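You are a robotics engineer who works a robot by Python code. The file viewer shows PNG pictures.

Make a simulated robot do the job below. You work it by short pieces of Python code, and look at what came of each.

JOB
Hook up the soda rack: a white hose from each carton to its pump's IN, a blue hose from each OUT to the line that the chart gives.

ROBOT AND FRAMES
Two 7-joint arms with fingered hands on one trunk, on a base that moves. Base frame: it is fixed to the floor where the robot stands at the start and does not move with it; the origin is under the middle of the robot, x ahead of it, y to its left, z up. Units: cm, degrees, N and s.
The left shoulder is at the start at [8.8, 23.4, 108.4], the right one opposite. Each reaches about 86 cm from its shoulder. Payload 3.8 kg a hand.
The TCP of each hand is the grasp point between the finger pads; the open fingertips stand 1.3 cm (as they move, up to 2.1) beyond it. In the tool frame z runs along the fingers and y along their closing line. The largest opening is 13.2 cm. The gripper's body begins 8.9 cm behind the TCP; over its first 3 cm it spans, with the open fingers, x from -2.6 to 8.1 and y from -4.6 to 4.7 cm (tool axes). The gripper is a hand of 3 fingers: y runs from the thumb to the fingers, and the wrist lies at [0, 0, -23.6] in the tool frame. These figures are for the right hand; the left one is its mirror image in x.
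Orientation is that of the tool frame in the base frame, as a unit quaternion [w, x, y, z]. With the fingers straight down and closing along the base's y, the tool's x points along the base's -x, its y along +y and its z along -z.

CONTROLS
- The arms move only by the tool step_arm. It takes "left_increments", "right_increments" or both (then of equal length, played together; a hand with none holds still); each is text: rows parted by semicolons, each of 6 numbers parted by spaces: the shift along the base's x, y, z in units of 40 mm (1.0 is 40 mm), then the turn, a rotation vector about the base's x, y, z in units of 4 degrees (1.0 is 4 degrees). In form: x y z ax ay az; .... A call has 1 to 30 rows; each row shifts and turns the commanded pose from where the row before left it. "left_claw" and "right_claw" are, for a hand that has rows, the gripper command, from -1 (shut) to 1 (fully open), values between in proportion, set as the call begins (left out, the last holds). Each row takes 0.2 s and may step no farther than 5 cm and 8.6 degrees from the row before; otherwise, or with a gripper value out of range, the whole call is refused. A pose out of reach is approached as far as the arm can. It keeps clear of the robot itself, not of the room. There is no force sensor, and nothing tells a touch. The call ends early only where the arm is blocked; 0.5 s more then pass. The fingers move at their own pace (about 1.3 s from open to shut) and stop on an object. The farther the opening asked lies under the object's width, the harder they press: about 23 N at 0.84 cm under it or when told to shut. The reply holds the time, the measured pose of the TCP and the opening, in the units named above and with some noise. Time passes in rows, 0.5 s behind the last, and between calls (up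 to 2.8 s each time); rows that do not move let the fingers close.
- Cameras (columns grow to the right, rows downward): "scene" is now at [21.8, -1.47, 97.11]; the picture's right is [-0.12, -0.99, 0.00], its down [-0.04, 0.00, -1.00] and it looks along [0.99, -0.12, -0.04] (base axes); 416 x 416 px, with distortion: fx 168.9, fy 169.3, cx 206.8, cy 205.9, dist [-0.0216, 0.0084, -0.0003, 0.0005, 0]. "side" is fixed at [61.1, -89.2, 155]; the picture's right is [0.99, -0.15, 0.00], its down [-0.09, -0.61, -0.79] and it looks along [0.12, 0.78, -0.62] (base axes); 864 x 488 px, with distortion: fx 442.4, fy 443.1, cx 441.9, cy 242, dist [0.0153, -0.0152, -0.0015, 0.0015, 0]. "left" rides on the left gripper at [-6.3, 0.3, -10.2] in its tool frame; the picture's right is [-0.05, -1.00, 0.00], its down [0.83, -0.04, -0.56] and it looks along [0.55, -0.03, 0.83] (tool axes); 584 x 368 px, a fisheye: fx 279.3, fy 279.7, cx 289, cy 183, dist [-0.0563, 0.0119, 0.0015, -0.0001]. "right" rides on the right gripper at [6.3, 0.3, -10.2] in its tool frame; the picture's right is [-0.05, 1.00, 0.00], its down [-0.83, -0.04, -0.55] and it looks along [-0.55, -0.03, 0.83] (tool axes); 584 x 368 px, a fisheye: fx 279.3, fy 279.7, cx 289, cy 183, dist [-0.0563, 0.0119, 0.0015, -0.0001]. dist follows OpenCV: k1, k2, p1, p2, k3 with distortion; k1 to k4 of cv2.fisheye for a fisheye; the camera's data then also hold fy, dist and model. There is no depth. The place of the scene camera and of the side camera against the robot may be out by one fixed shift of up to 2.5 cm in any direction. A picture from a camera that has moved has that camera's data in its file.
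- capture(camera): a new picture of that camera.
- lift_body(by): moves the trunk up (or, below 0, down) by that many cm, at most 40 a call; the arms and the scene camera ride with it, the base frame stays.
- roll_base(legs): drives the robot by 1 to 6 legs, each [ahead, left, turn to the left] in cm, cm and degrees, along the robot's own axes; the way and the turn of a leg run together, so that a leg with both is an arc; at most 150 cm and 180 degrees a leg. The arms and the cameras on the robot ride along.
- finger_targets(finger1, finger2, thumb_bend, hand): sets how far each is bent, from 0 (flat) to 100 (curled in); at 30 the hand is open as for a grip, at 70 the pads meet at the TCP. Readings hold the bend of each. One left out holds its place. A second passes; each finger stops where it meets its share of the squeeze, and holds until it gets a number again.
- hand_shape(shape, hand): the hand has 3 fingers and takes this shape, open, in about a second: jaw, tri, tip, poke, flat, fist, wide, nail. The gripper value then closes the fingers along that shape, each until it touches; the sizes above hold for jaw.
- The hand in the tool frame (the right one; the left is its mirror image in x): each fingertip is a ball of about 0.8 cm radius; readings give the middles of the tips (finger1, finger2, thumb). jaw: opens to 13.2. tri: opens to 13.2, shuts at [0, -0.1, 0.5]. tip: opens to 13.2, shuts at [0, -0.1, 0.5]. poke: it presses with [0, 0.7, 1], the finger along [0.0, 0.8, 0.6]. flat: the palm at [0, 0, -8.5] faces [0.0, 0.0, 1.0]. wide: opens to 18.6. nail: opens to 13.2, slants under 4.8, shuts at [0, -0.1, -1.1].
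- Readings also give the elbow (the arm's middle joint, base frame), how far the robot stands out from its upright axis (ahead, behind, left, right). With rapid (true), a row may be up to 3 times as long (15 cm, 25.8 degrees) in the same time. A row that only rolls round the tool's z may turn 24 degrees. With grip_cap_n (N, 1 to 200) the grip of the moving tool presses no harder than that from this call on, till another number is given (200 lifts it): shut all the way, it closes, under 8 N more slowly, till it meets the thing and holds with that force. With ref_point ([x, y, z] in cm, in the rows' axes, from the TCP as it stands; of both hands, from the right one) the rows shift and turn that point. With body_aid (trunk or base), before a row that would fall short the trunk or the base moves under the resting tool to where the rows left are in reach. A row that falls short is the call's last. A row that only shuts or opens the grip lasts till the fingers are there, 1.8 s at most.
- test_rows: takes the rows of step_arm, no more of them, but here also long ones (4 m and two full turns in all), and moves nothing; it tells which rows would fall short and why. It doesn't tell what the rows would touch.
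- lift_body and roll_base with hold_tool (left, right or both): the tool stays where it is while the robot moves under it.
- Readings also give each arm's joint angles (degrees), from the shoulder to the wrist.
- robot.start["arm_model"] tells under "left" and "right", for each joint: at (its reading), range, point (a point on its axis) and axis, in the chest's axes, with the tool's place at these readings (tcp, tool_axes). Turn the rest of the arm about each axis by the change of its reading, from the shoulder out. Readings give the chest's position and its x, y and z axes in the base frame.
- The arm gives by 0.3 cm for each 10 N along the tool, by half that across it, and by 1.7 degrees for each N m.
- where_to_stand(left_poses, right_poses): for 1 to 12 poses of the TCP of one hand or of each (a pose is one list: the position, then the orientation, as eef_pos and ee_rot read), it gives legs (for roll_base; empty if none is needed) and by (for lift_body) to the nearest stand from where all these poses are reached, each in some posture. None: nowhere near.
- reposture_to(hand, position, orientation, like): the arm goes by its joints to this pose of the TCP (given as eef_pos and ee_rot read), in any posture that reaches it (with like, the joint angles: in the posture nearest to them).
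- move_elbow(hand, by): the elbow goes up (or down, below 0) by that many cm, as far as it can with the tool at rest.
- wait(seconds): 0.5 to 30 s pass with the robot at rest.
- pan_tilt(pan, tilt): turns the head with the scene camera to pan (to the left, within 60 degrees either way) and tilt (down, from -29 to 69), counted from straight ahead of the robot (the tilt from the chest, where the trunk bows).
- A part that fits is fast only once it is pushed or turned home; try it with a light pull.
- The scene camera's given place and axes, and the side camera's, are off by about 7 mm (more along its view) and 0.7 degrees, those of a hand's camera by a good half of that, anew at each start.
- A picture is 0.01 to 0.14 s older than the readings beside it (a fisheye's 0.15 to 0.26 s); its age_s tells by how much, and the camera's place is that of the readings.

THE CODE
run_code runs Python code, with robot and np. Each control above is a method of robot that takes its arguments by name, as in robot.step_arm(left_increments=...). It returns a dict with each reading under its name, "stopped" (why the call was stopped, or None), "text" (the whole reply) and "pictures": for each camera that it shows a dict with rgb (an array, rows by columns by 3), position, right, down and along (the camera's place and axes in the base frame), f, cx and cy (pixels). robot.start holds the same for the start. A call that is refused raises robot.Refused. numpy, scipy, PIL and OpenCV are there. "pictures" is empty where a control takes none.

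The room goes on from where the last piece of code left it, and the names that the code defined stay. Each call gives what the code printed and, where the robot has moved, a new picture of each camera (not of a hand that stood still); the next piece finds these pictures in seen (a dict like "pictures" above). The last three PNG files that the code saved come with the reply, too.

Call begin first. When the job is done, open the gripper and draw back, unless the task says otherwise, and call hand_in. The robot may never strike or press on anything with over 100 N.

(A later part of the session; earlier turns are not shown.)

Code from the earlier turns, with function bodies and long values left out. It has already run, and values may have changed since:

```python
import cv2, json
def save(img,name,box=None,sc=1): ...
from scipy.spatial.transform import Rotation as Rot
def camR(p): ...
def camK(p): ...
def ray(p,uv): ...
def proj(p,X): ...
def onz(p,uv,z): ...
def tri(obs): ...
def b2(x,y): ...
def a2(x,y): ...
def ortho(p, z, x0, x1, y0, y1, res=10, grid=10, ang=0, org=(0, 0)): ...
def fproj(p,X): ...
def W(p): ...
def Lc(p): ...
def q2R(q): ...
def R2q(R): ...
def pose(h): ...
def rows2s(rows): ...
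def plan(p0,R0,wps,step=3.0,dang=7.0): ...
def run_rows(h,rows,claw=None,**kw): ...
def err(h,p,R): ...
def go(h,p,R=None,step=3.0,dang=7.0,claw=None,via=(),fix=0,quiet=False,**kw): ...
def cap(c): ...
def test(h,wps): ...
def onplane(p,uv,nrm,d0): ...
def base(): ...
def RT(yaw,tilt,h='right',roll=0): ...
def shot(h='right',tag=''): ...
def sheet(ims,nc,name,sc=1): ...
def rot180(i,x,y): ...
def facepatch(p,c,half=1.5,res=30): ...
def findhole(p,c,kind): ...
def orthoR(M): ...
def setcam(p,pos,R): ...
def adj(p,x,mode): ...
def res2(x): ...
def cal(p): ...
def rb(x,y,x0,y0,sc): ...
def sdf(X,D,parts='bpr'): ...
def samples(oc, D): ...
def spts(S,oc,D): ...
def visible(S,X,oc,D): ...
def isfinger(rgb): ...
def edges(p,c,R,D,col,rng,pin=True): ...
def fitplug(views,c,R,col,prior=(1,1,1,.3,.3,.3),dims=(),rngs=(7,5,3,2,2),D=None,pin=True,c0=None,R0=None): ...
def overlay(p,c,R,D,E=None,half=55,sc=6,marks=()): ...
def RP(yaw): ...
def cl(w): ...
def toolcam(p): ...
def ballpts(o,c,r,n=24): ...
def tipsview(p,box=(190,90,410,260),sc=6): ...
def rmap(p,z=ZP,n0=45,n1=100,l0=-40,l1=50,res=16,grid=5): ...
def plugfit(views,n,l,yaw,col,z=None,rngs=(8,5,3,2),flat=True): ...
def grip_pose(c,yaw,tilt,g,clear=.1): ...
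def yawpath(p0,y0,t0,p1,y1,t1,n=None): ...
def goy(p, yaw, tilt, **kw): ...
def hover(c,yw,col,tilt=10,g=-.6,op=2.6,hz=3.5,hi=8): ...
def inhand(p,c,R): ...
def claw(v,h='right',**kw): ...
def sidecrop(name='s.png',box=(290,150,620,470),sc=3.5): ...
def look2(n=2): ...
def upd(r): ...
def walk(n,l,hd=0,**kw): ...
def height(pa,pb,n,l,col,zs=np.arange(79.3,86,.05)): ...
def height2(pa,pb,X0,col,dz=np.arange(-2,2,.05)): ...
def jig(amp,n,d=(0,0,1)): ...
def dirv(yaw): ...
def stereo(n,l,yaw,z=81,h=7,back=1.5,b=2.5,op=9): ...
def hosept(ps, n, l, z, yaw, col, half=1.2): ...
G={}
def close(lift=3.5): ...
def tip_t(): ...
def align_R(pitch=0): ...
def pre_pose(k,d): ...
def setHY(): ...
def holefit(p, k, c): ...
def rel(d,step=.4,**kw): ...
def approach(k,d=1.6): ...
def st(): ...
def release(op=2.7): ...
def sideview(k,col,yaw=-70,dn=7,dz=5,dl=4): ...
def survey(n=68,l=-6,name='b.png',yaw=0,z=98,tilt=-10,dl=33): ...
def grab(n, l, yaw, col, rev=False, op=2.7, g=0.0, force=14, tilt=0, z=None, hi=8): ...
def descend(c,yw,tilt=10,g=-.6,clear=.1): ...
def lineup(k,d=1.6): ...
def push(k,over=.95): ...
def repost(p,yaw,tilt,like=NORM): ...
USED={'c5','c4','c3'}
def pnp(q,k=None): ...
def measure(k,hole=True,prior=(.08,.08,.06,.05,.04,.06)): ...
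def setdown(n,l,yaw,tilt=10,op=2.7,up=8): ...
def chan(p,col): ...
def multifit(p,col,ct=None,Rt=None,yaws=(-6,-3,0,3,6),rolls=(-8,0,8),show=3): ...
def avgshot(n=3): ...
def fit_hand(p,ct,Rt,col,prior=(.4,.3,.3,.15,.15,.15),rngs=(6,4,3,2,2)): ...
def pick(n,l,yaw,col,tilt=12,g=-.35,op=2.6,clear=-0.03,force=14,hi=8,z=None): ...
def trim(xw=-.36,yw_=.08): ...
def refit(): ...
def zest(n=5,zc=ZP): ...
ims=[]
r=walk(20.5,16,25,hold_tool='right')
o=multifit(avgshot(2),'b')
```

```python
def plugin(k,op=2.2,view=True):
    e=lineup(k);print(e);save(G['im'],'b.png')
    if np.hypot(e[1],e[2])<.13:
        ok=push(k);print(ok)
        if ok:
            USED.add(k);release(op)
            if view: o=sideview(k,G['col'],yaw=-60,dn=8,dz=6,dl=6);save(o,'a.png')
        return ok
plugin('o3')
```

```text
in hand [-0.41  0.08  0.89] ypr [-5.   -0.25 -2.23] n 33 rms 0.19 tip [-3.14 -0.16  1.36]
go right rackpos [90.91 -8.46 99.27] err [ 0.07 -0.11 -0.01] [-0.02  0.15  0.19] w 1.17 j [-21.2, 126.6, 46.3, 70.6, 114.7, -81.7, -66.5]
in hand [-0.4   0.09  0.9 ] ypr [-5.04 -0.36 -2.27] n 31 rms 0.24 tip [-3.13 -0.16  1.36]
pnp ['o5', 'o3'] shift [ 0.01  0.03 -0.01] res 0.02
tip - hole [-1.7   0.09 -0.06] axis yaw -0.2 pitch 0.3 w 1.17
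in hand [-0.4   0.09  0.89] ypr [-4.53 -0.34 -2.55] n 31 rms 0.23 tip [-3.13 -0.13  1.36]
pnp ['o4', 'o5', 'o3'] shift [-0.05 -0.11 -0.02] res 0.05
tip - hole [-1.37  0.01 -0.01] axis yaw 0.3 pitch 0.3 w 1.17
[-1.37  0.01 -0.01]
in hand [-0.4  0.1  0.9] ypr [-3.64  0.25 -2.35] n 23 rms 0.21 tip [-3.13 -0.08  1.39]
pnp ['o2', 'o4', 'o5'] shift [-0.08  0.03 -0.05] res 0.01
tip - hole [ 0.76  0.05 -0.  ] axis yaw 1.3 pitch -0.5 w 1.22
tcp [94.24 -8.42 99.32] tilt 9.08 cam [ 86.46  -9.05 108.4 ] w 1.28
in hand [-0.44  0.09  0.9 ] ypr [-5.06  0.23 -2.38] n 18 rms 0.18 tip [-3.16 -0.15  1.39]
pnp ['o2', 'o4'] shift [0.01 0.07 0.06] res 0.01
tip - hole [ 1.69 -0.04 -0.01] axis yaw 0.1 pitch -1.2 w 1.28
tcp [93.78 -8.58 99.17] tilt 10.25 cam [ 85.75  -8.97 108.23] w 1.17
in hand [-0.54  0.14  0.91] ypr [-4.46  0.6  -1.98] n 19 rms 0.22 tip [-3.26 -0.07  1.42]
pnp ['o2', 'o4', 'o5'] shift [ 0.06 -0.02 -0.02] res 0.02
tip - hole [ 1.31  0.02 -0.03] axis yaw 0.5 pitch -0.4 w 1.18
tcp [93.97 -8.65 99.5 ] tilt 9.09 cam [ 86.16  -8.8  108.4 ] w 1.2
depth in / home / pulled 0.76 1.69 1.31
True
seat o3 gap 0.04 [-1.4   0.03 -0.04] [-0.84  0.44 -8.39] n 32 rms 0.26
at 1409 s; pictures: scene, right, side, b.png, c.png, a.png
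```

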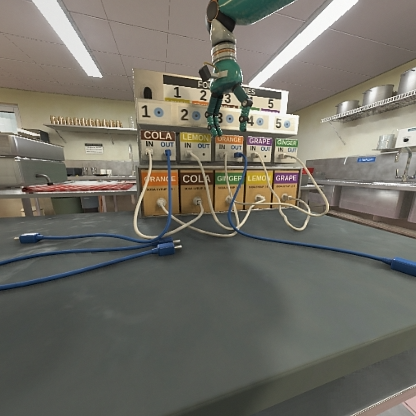

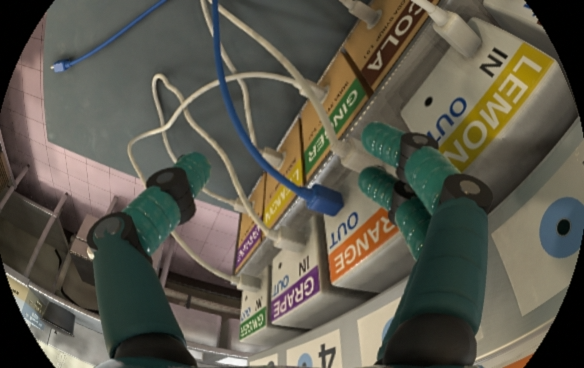

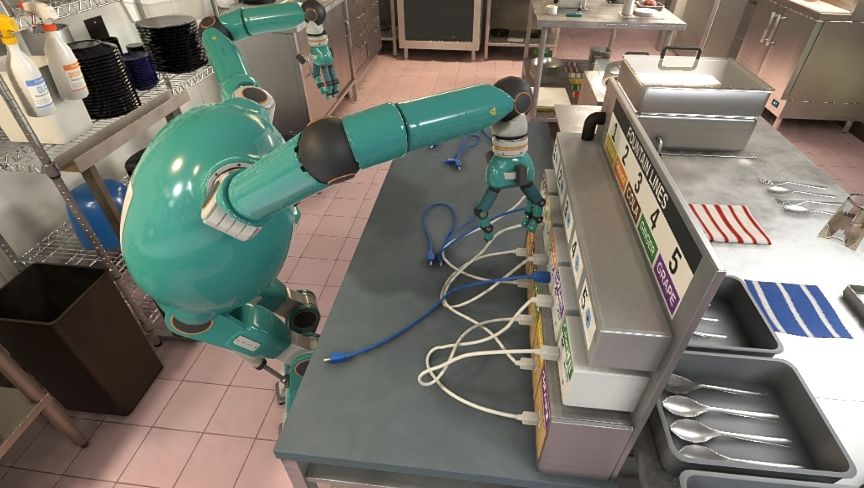

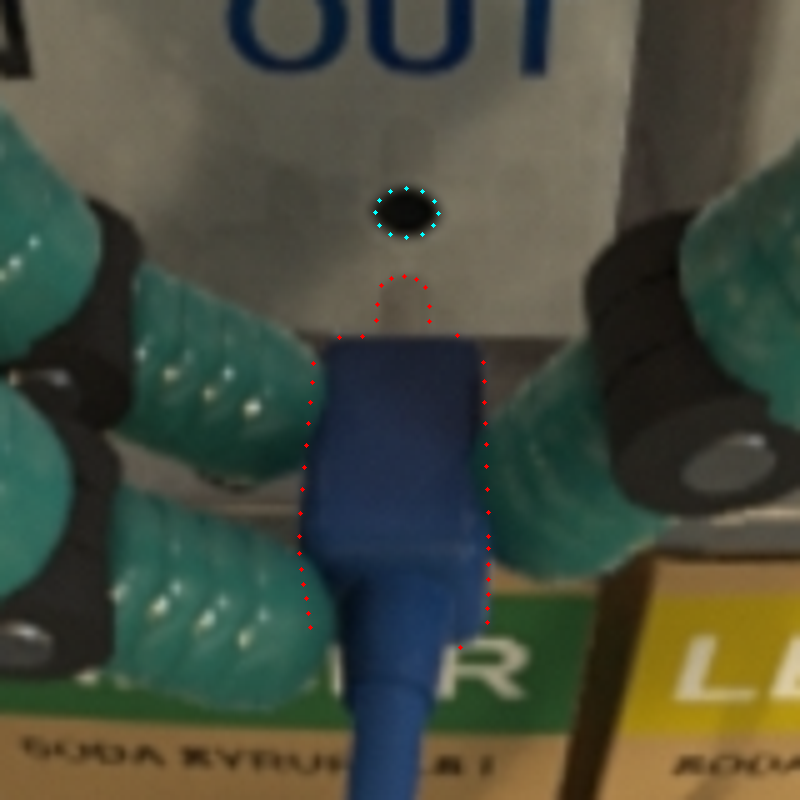

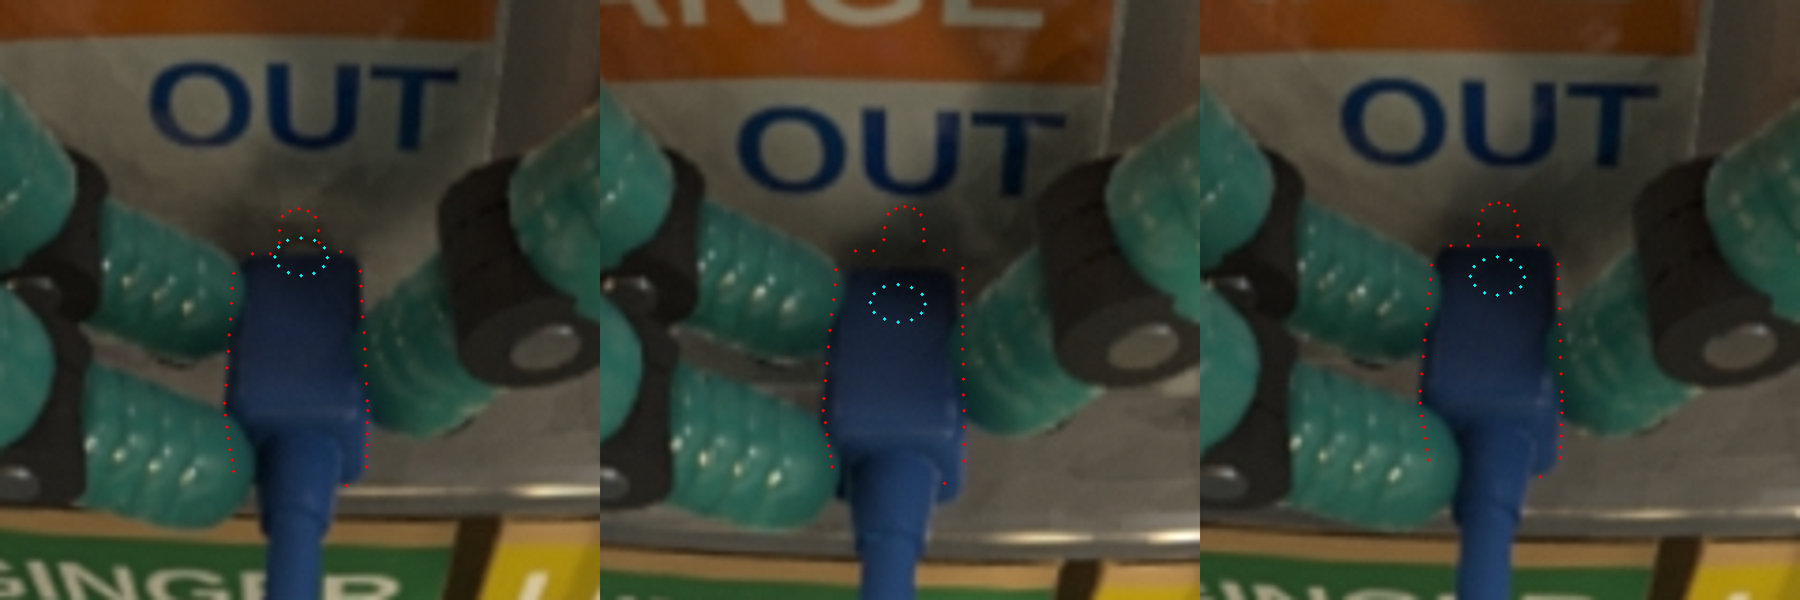

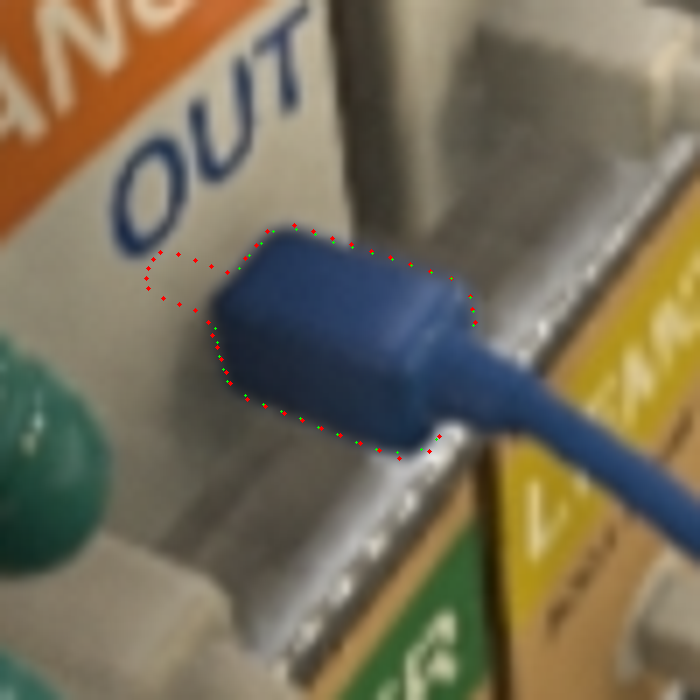

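```python
goy(W([72,2,108]),0,0,quiet=True)
r=walk(17,84,25)
goy(W([72,68,92]),-60,10,claw=cl(6),quiet=True)
goy(W([73.3,68.4,85]),-80,12,claw=cl(6),quiet=True);p=cal(shot())
c,Rp,y2,ov=plugfit([p],73.7,66.4,-80,'b',flat=False);save(ov[0],'a.png',None,2)
save(rmap(p,n0=66,n1=82,l0=58,l1=76,res=50),'c.png')
```

```text
base (array([17.45, 83.09]), 25.299999999999997) hand [ 69.11  69.6  108.13]
plug [73.51 66.46 80.26] [-72.15  13.15  -0.83] n 41 rms 0.18
at 1421 s; pictures: scene, right, left, side, a.png, c.png
```

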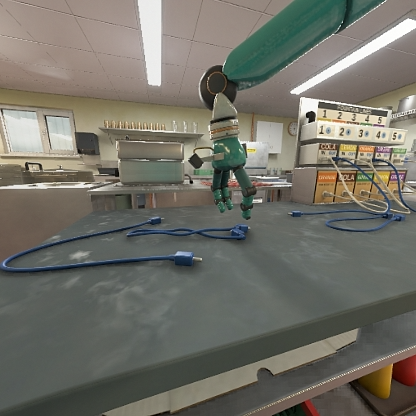

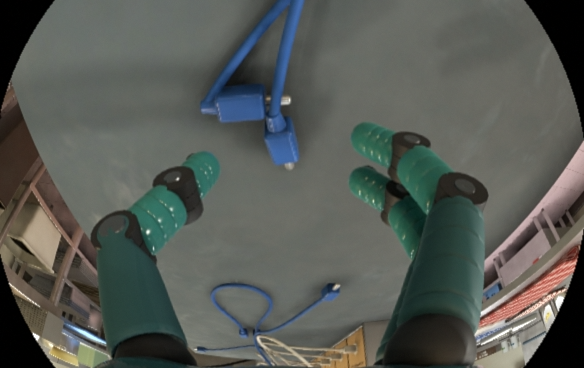

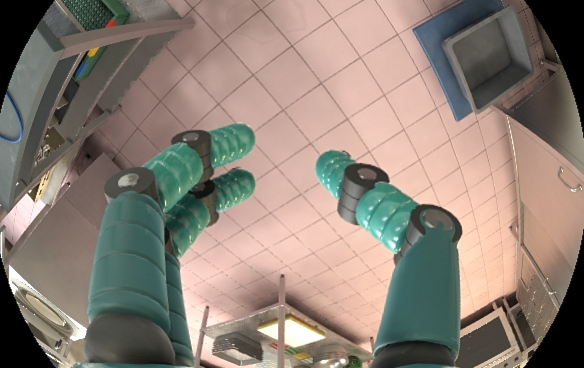

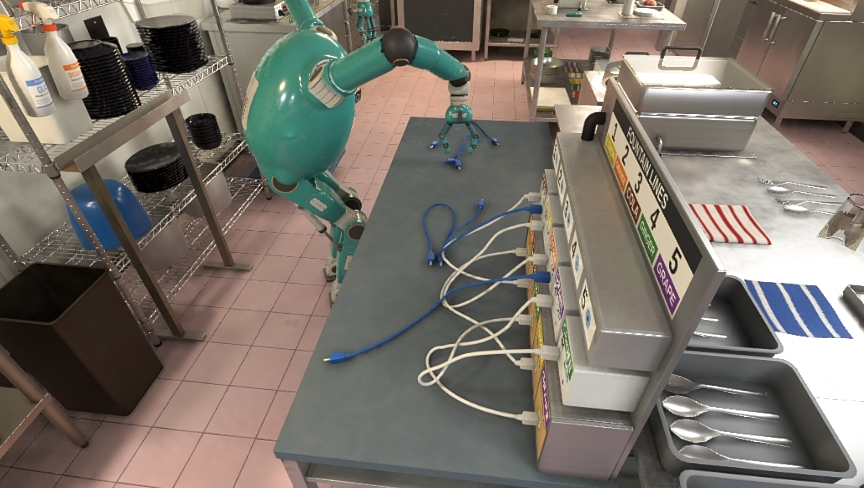

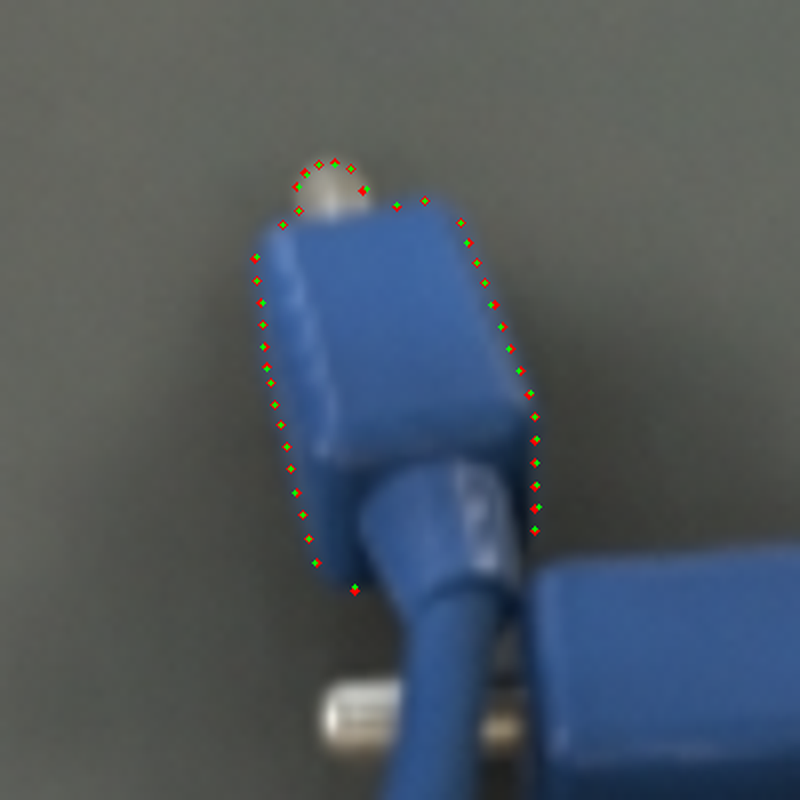

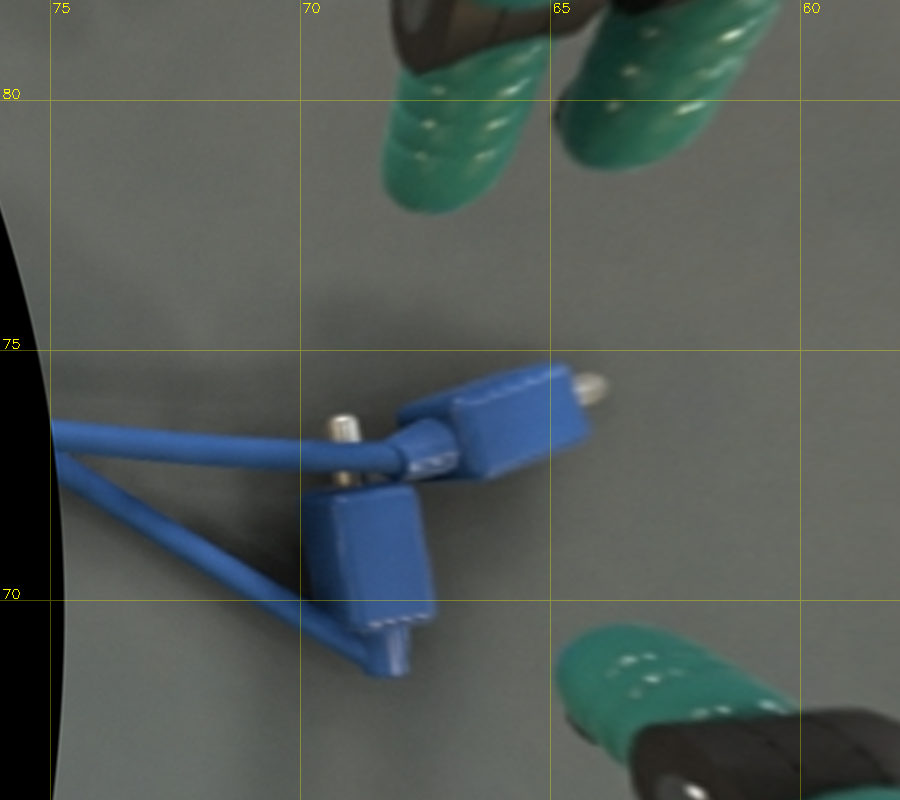

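```python
def pick3(c,Rp,yw,col,tilt,clear=.25,g=-.35,op=2.5,force=14):
    G['z0']=None
    gp,gR=grip_pose(c,yw,tilt,g,clear)
    goy(gp+[0,0,4],yw,tilt,claw=cl(op),step=1.5,quiet=True)
    p=descend(c,yw,tilt,g,clear)
    ct,Rt=inhand(p,c,Rp);print('expected',ct)
    ct,Rt,o0=fit_hand(p,ct,Rt,col,prior=(.25,.3,.15,.08,.08,.15))
    G['z0']=ct[2]
    G.update(ct=ct,Rt=Rt,col=col,ov=[o0,o0],force=force)
    trim(-.36)
pick3(c,Rp,y2,'b',0)
sheet(G['ov'],2,'a.png')
```

```text
down: err [-0.07  0.02 -0.01]
expected [-0.41  0.24  0.62]
in hand [-0.38  0.05  0.69] ypr [-0.03  3.09 -0.2 ] n 41 rms 0.16 tip [-3.09  0.05  1.32]
at 1426 s; pictures: scene, right, side, a.png
```

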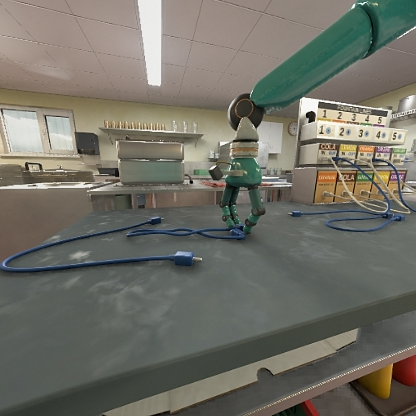

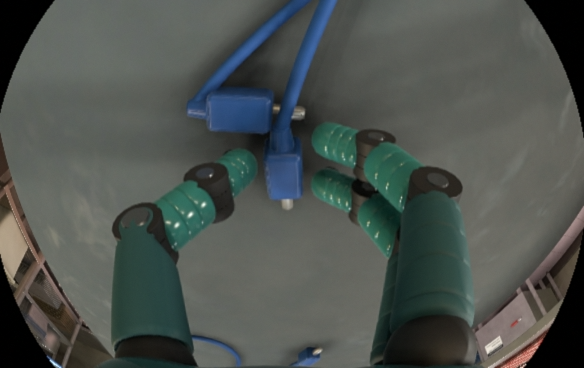

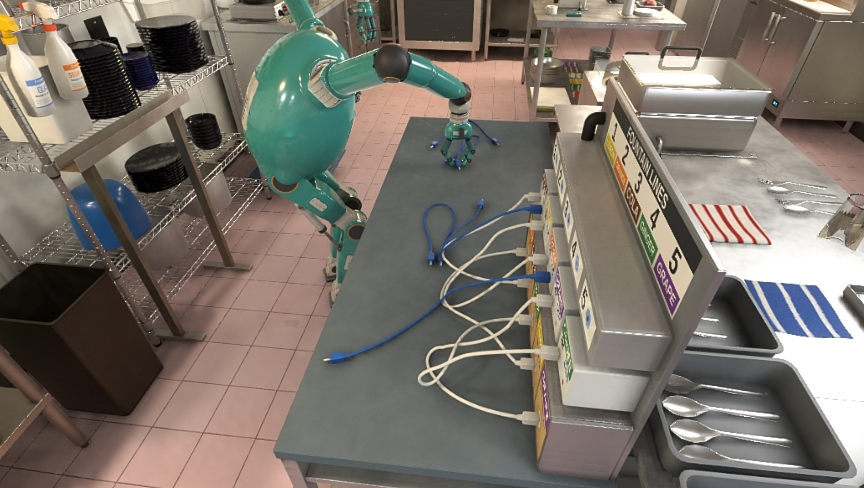

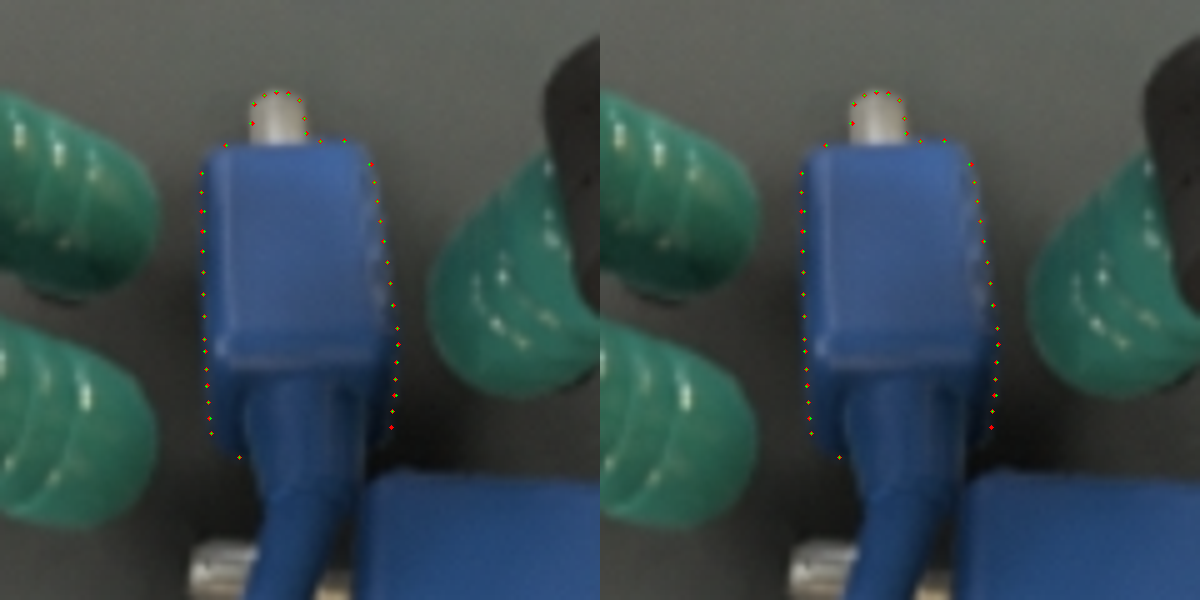

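```python
def close(lift=3.5):
    claw(-1,grip_cap_n=G['force']);p=shot();print('w',p['w'])
    o=multifit(p,G['col'],yaws=(-6,-3,0,3),rolls=(0,),show=1)
    go('right',pose('right')[0]+[0,0,lift],step=1.2,quiet=True);p=shot();print('w',p['w'])
    G['ct'],G['Rt'],o2=fit_hand(p,G['ct'],G['Rt'],G['col'],prior=(.1,.1,.08,.06,.05,.1),rngs=(4,3,2,2))
    sheet([cv2.resize(o,(600,600)),o2],2,'a.png')
close(4)
ims=[]
goy(W([73,68,96]),-65,12,step=2,quiet=True);ims.append(cap('scene')['rgb'])
goy(W([72,68,110]),-30,35,step=1.5,quiet=True);ims.append(cap('scene')['rgb'])
goy(W([71,67,124]),-5,55,step=1.5,quiet=True);ims.append(cap('scene')['rgb'])
goy(W([70,65,141]),0,72,step=1.2);upd(robot.wait(seconds=1));ims.append(cap('scene')['rgb'])
sheet([i[20:300,100:360] for i in ims],4,'b.png',1.8)
```

```text
w 1.31
score 21.6 [-0.44  0.19  0.69] [-2.36  2.18 -2.84] n 34 tip [-3.16  0.07  1.27]
w 1.31
in hand [-0.44  0.18  0.69] ypr [-2.4   1.94 -2.86] n 33 rms 0.17 tip [-3.16  0.07  1.27]
go right rackpos [ 69.88  64.93 140.97] err [0.13 0.04 0.03] [0.12 0.11 0.  ] w 1.27 j [34.4, 128.1, 62.2, 99.7, 79.7, -104.1, -38.5]
at 1440 s; pictures: scene, right, side, a.png, b.png
```

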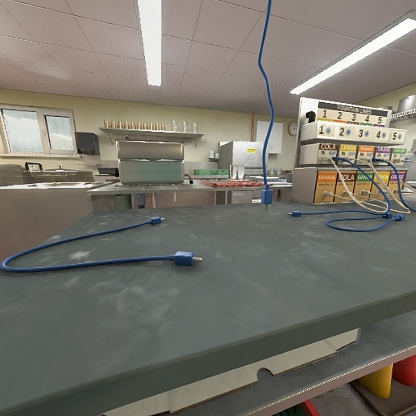

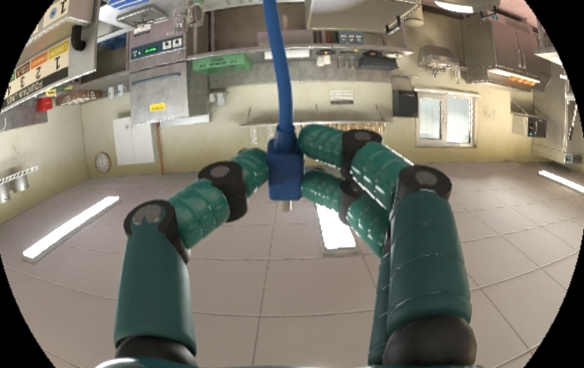

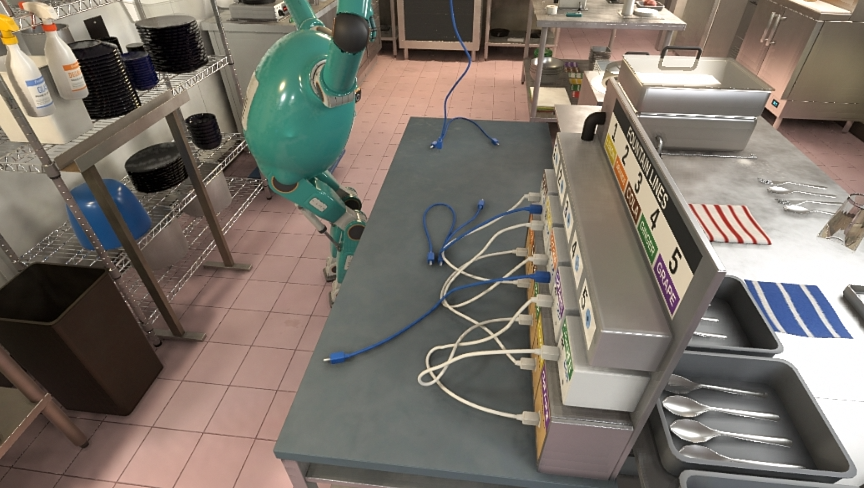

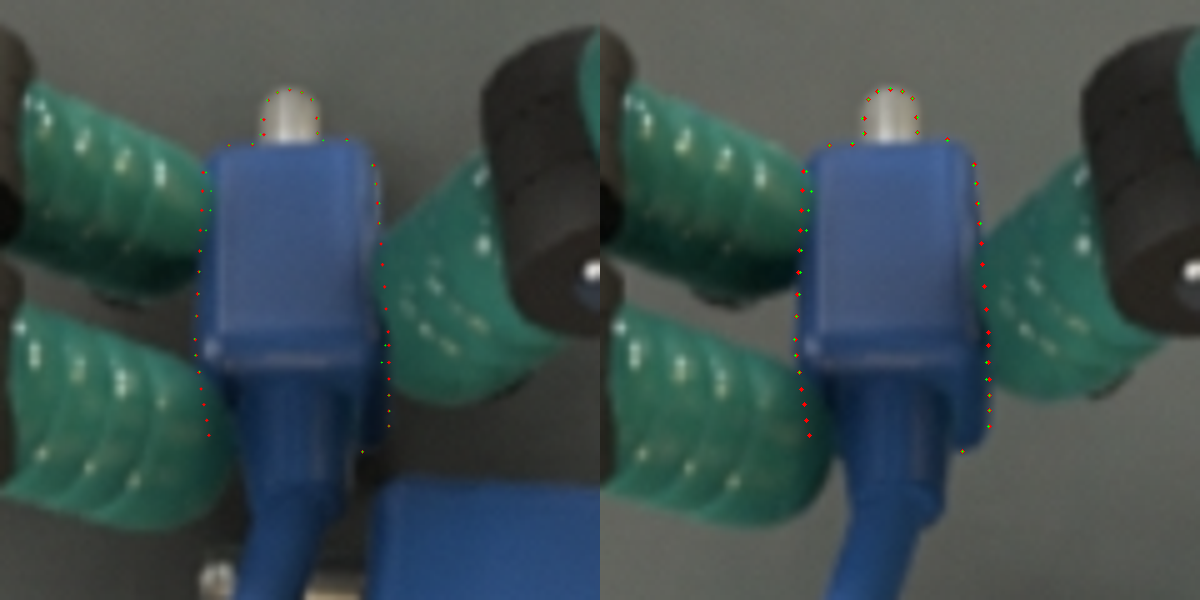

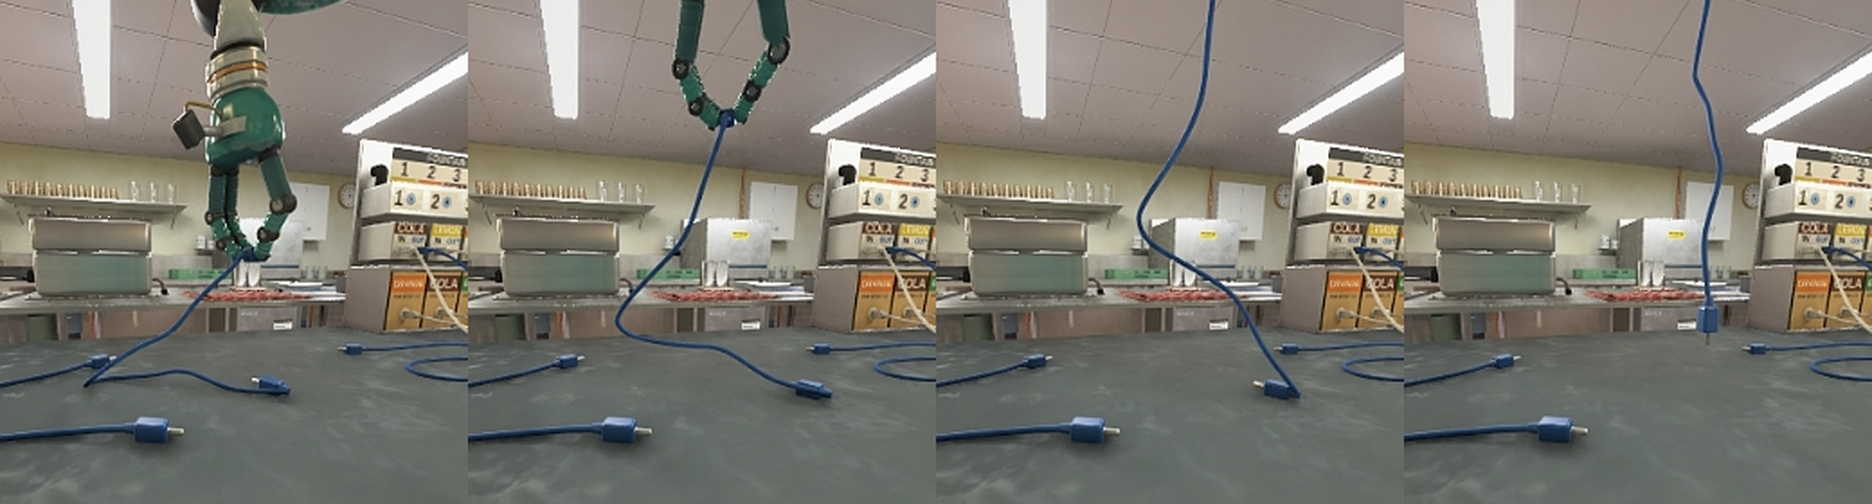

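```python
r=walk(11,83,25)
r=walk(11,50,25);print(r['stopped'])
upd(robot.wait(seconds=5))
ims=[cap('side')['rgb']]
goy(W([64,30,134.5]),0,70,step=1,quiet=True);ims.append(cap('side')['rgb'])
goy(W([65,20,130]),0,64,step=1.2);ims.append(cap('side')['rgb'])
goy(W([69,10,121]),0,50,step=1.2);ims.append(cap('side')['rgb'])
sheet([i[60:400,280:560] for i in ims],4,'b.png',1.6)
```

```text
base (array([10.91, 83.32]), 25.2) hand [ 63.52  64.8  141.02]
base (array([10.54, 50.43]), 25.1) hand [ 63.19  31.94 141.06]
None
go right rackpos [ 65.22  20.05 130.02] err [-0.22  0.01 -0.02] [-0.07 -0.2  -0.09] w 1.31 j [24.4, 101.9, 79.5, 110.3, 73.1, -115.7, -52.7]
go right rackpos [ 68.95   9.78 121.02] err [ 0.11  0.2  -0.02] [ 0.09 -0.03  0.05] w 1.24 j [-1.2, 90.4, 94.7, 100.3, 74.1, -111.1, -69.0]
at 1460 s; pictures: scene, right, left, side, b.png
```

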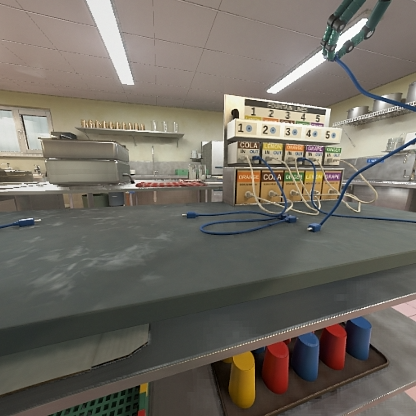

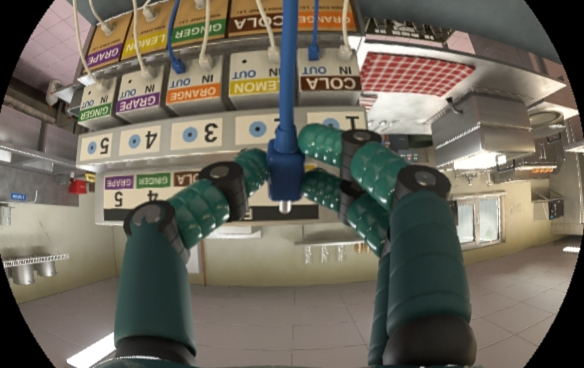

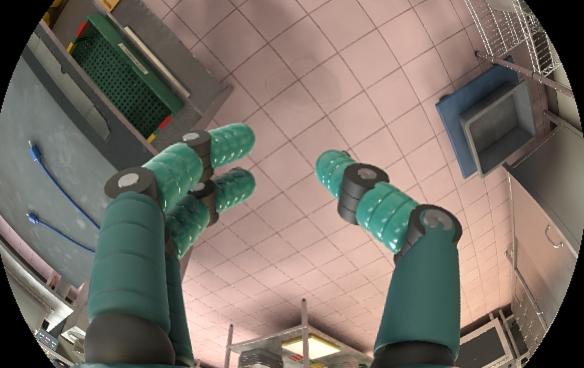

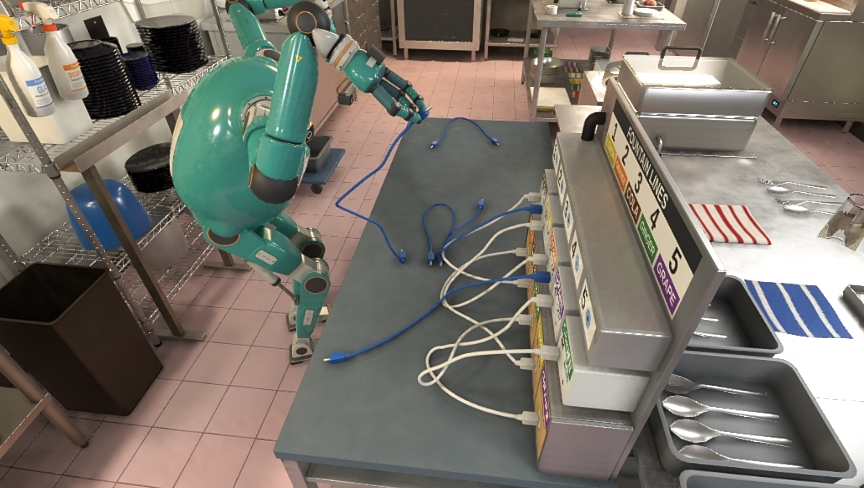

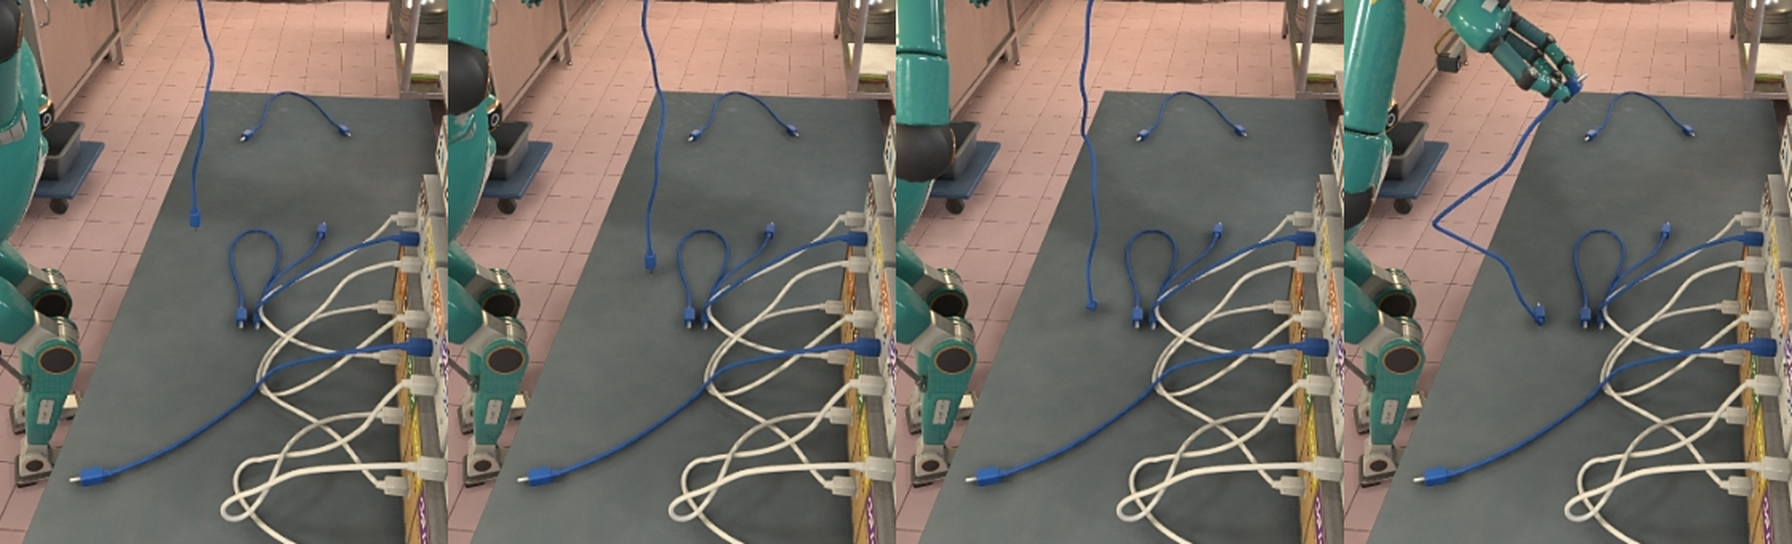

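```python
ims=[]
goy(W([76,4,117]),0,38,step=1.2,quiet=True);ims.append(cap('side')['rgb'])
r=walk(20.5,27,25,hold_tool='right');print(r['stopped'])
goy(W([83,2,111]),0,22,step=1.2);ims.append(cap('side')['rgb'])
goy(W([87.5,2.5,104]),0,12,step=1.2);ims.append(cap('side')['rgb'])
sheet([i[100:400,280:560] for i in ims],3,'b.png',2)
```

```text
base (array([20.1 , 27.09]), 24.7) hand [ 75.7    4.   117.04]
None
go right rackpos [ 83.05   1.91 111.04] err [-0.03  0.1  -0.04] [-0.04  0.1   0.04] w 1.31 j [-18.5, 110.8, 77.3, 93.2, 95.1, -102.1, -46.9]
go right rackpos [ 87.65   2.62 103.97] err [-0.18 -0.08  0.03] [-0.26  0.19  0.06] w 1.31 j [-27.5, 119.0, 67.9, 79.1, 103.1, -92.6, -54.7]
at 1473 s; pictures: scene, right, left, side, b.png
```

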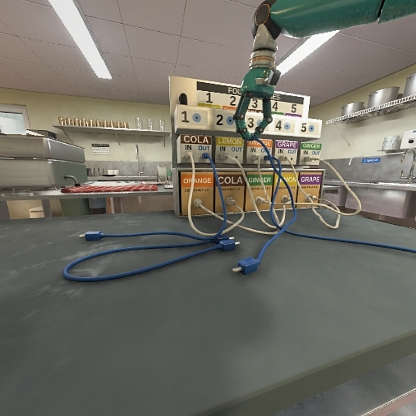

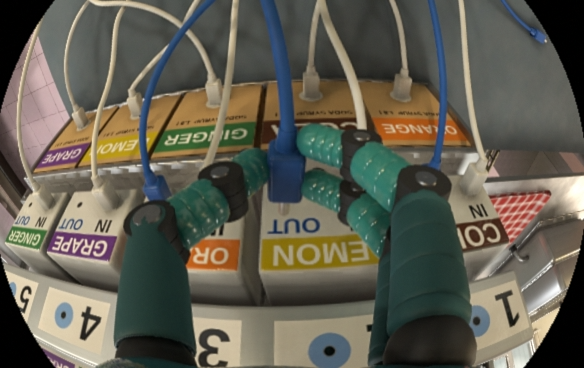

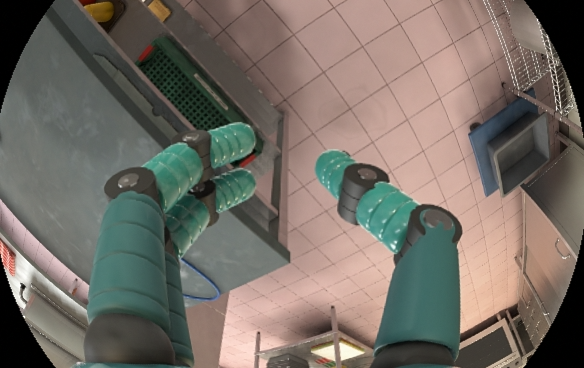

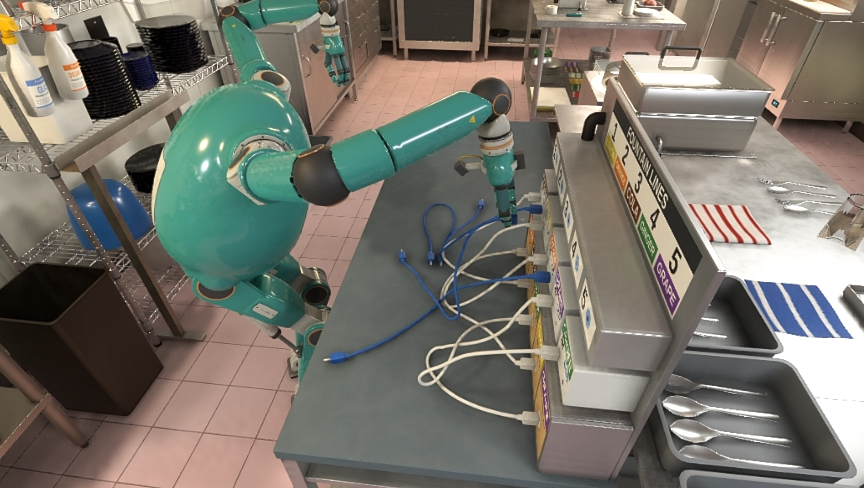

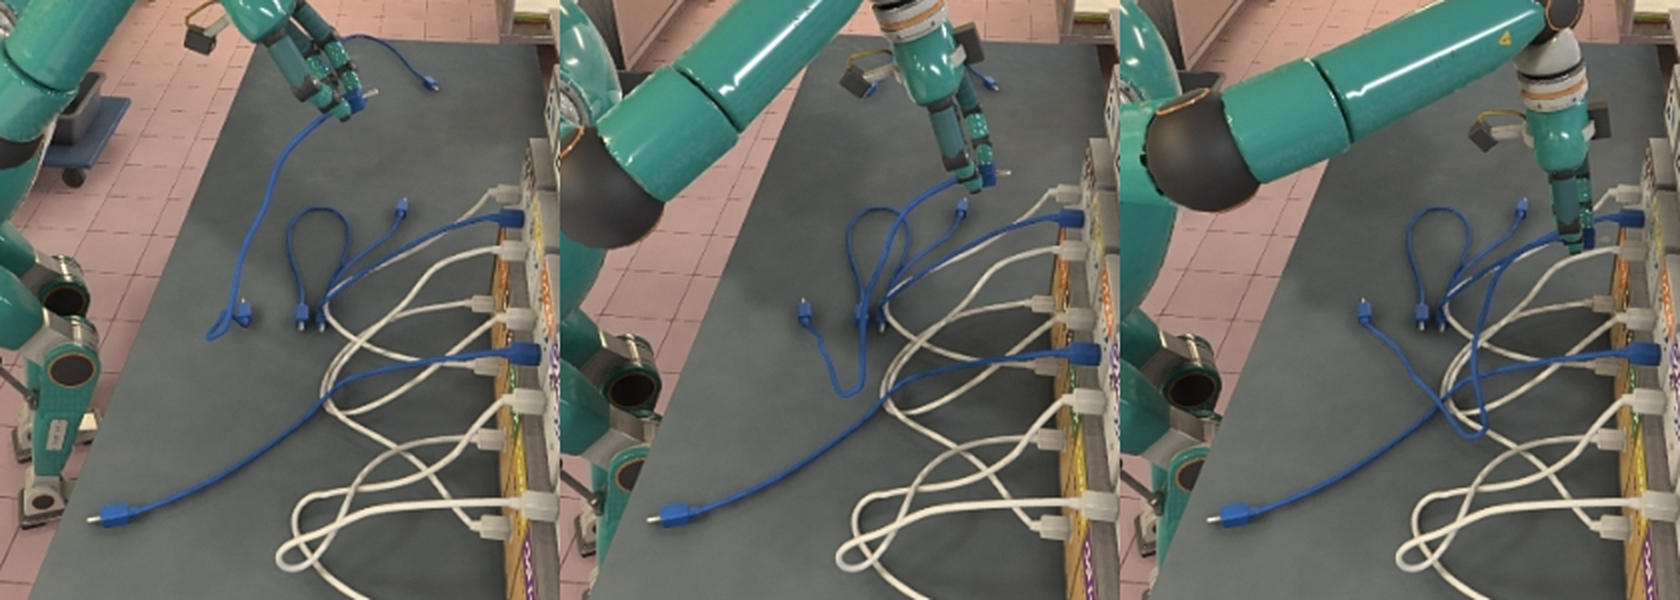

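```python
goy(W([87,2.8,99.9]),0,12,step=1)
o=multifit(avgshot(2),'b',yaws=(-4,0,4),rolls=(-4,2));save(o,'a.png')
e=lineup('o2');print(e);save(G['im'],'b.png')
```

```text
go right rackpos [86.85  2.71 99.99] err [ 0.17  0.05 -0.09] [ 0.26 -0.35 -0.  ] w 1.26 j [-29.6, 116.8, 65.2, 85.2, 102.5, -87.5, -51.7]
score 20.7 [-0.57  0.15  0.72] [-6.1  -2.81 -1.5 ] n 36 tip [-3.32 -0.14  1.06]
score 20.5 [-0.57  0.15  0.72] [-6.16 -2.59 -1.46] n 35 tip [-3.31 -0.15  1.07]
score 20.4 [-0.58  0.16  0.73] [-6.05 -2.92 -1.01] n 33 tip [-3.32 -0.13  1.07]
in hand [-0.54  0.16  0.7 ] ypr [-6.25 -3.7  -1.03] n 34 rms 0.23 tip [-3.29 -0.14  1.  ]
go right rackpos [90.83  2.55 99.02] err [ 0.14 -0.03  0.04] [-0.15  0.01  0.01] w 1.24 j [-35.8, 127.1, 62.3, 65.0, 112.5, -87.1, -70.0]
in hand [-0.55  0.17  0.7 ] ypr [-6.14 -3.71 -1.  ] n 32 rms 0.31 tip [-3.3  -0.12  1.  ]
pnp ['o4', 'o2'] shift [ 0.   -0.04 -0.02] res 0.04
tip - hole [-1.81 -0.06 -0.03] axis yaw -0.0 pitch 0.1 w 1.24
in hand [-0.55  0.17  0.7 ] ypr [-5.92 -3.66 -1.16] n 30 rms 0.28 tip [-3.3  -0.11  1.  ]
pnp ['o4', 'o2'] shift [-0.1  -0.02  0.01] res 0.02
tip - hole [-1.44 -0.07 -0.04] axis yaw 0.2 pitch -0.0 w 1.24
in hand [-0.56  0.17  0.69] ypr [-5.75 -3.75 -1.07] n 31 rms 0.29 tip [-3.31 -0.1   1.  ]
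pnp ['o4', 'o2'] shift [-0.08 -0.01  0.11] res 0.02
tip - hole [-1.4   0.02  0.07] axis yaw 0.4 pitch 0.0 w 1.24
[-1.4   0.02  0.07]
at 1482 s; pictures: scene, right, side, a.png, b.png
```

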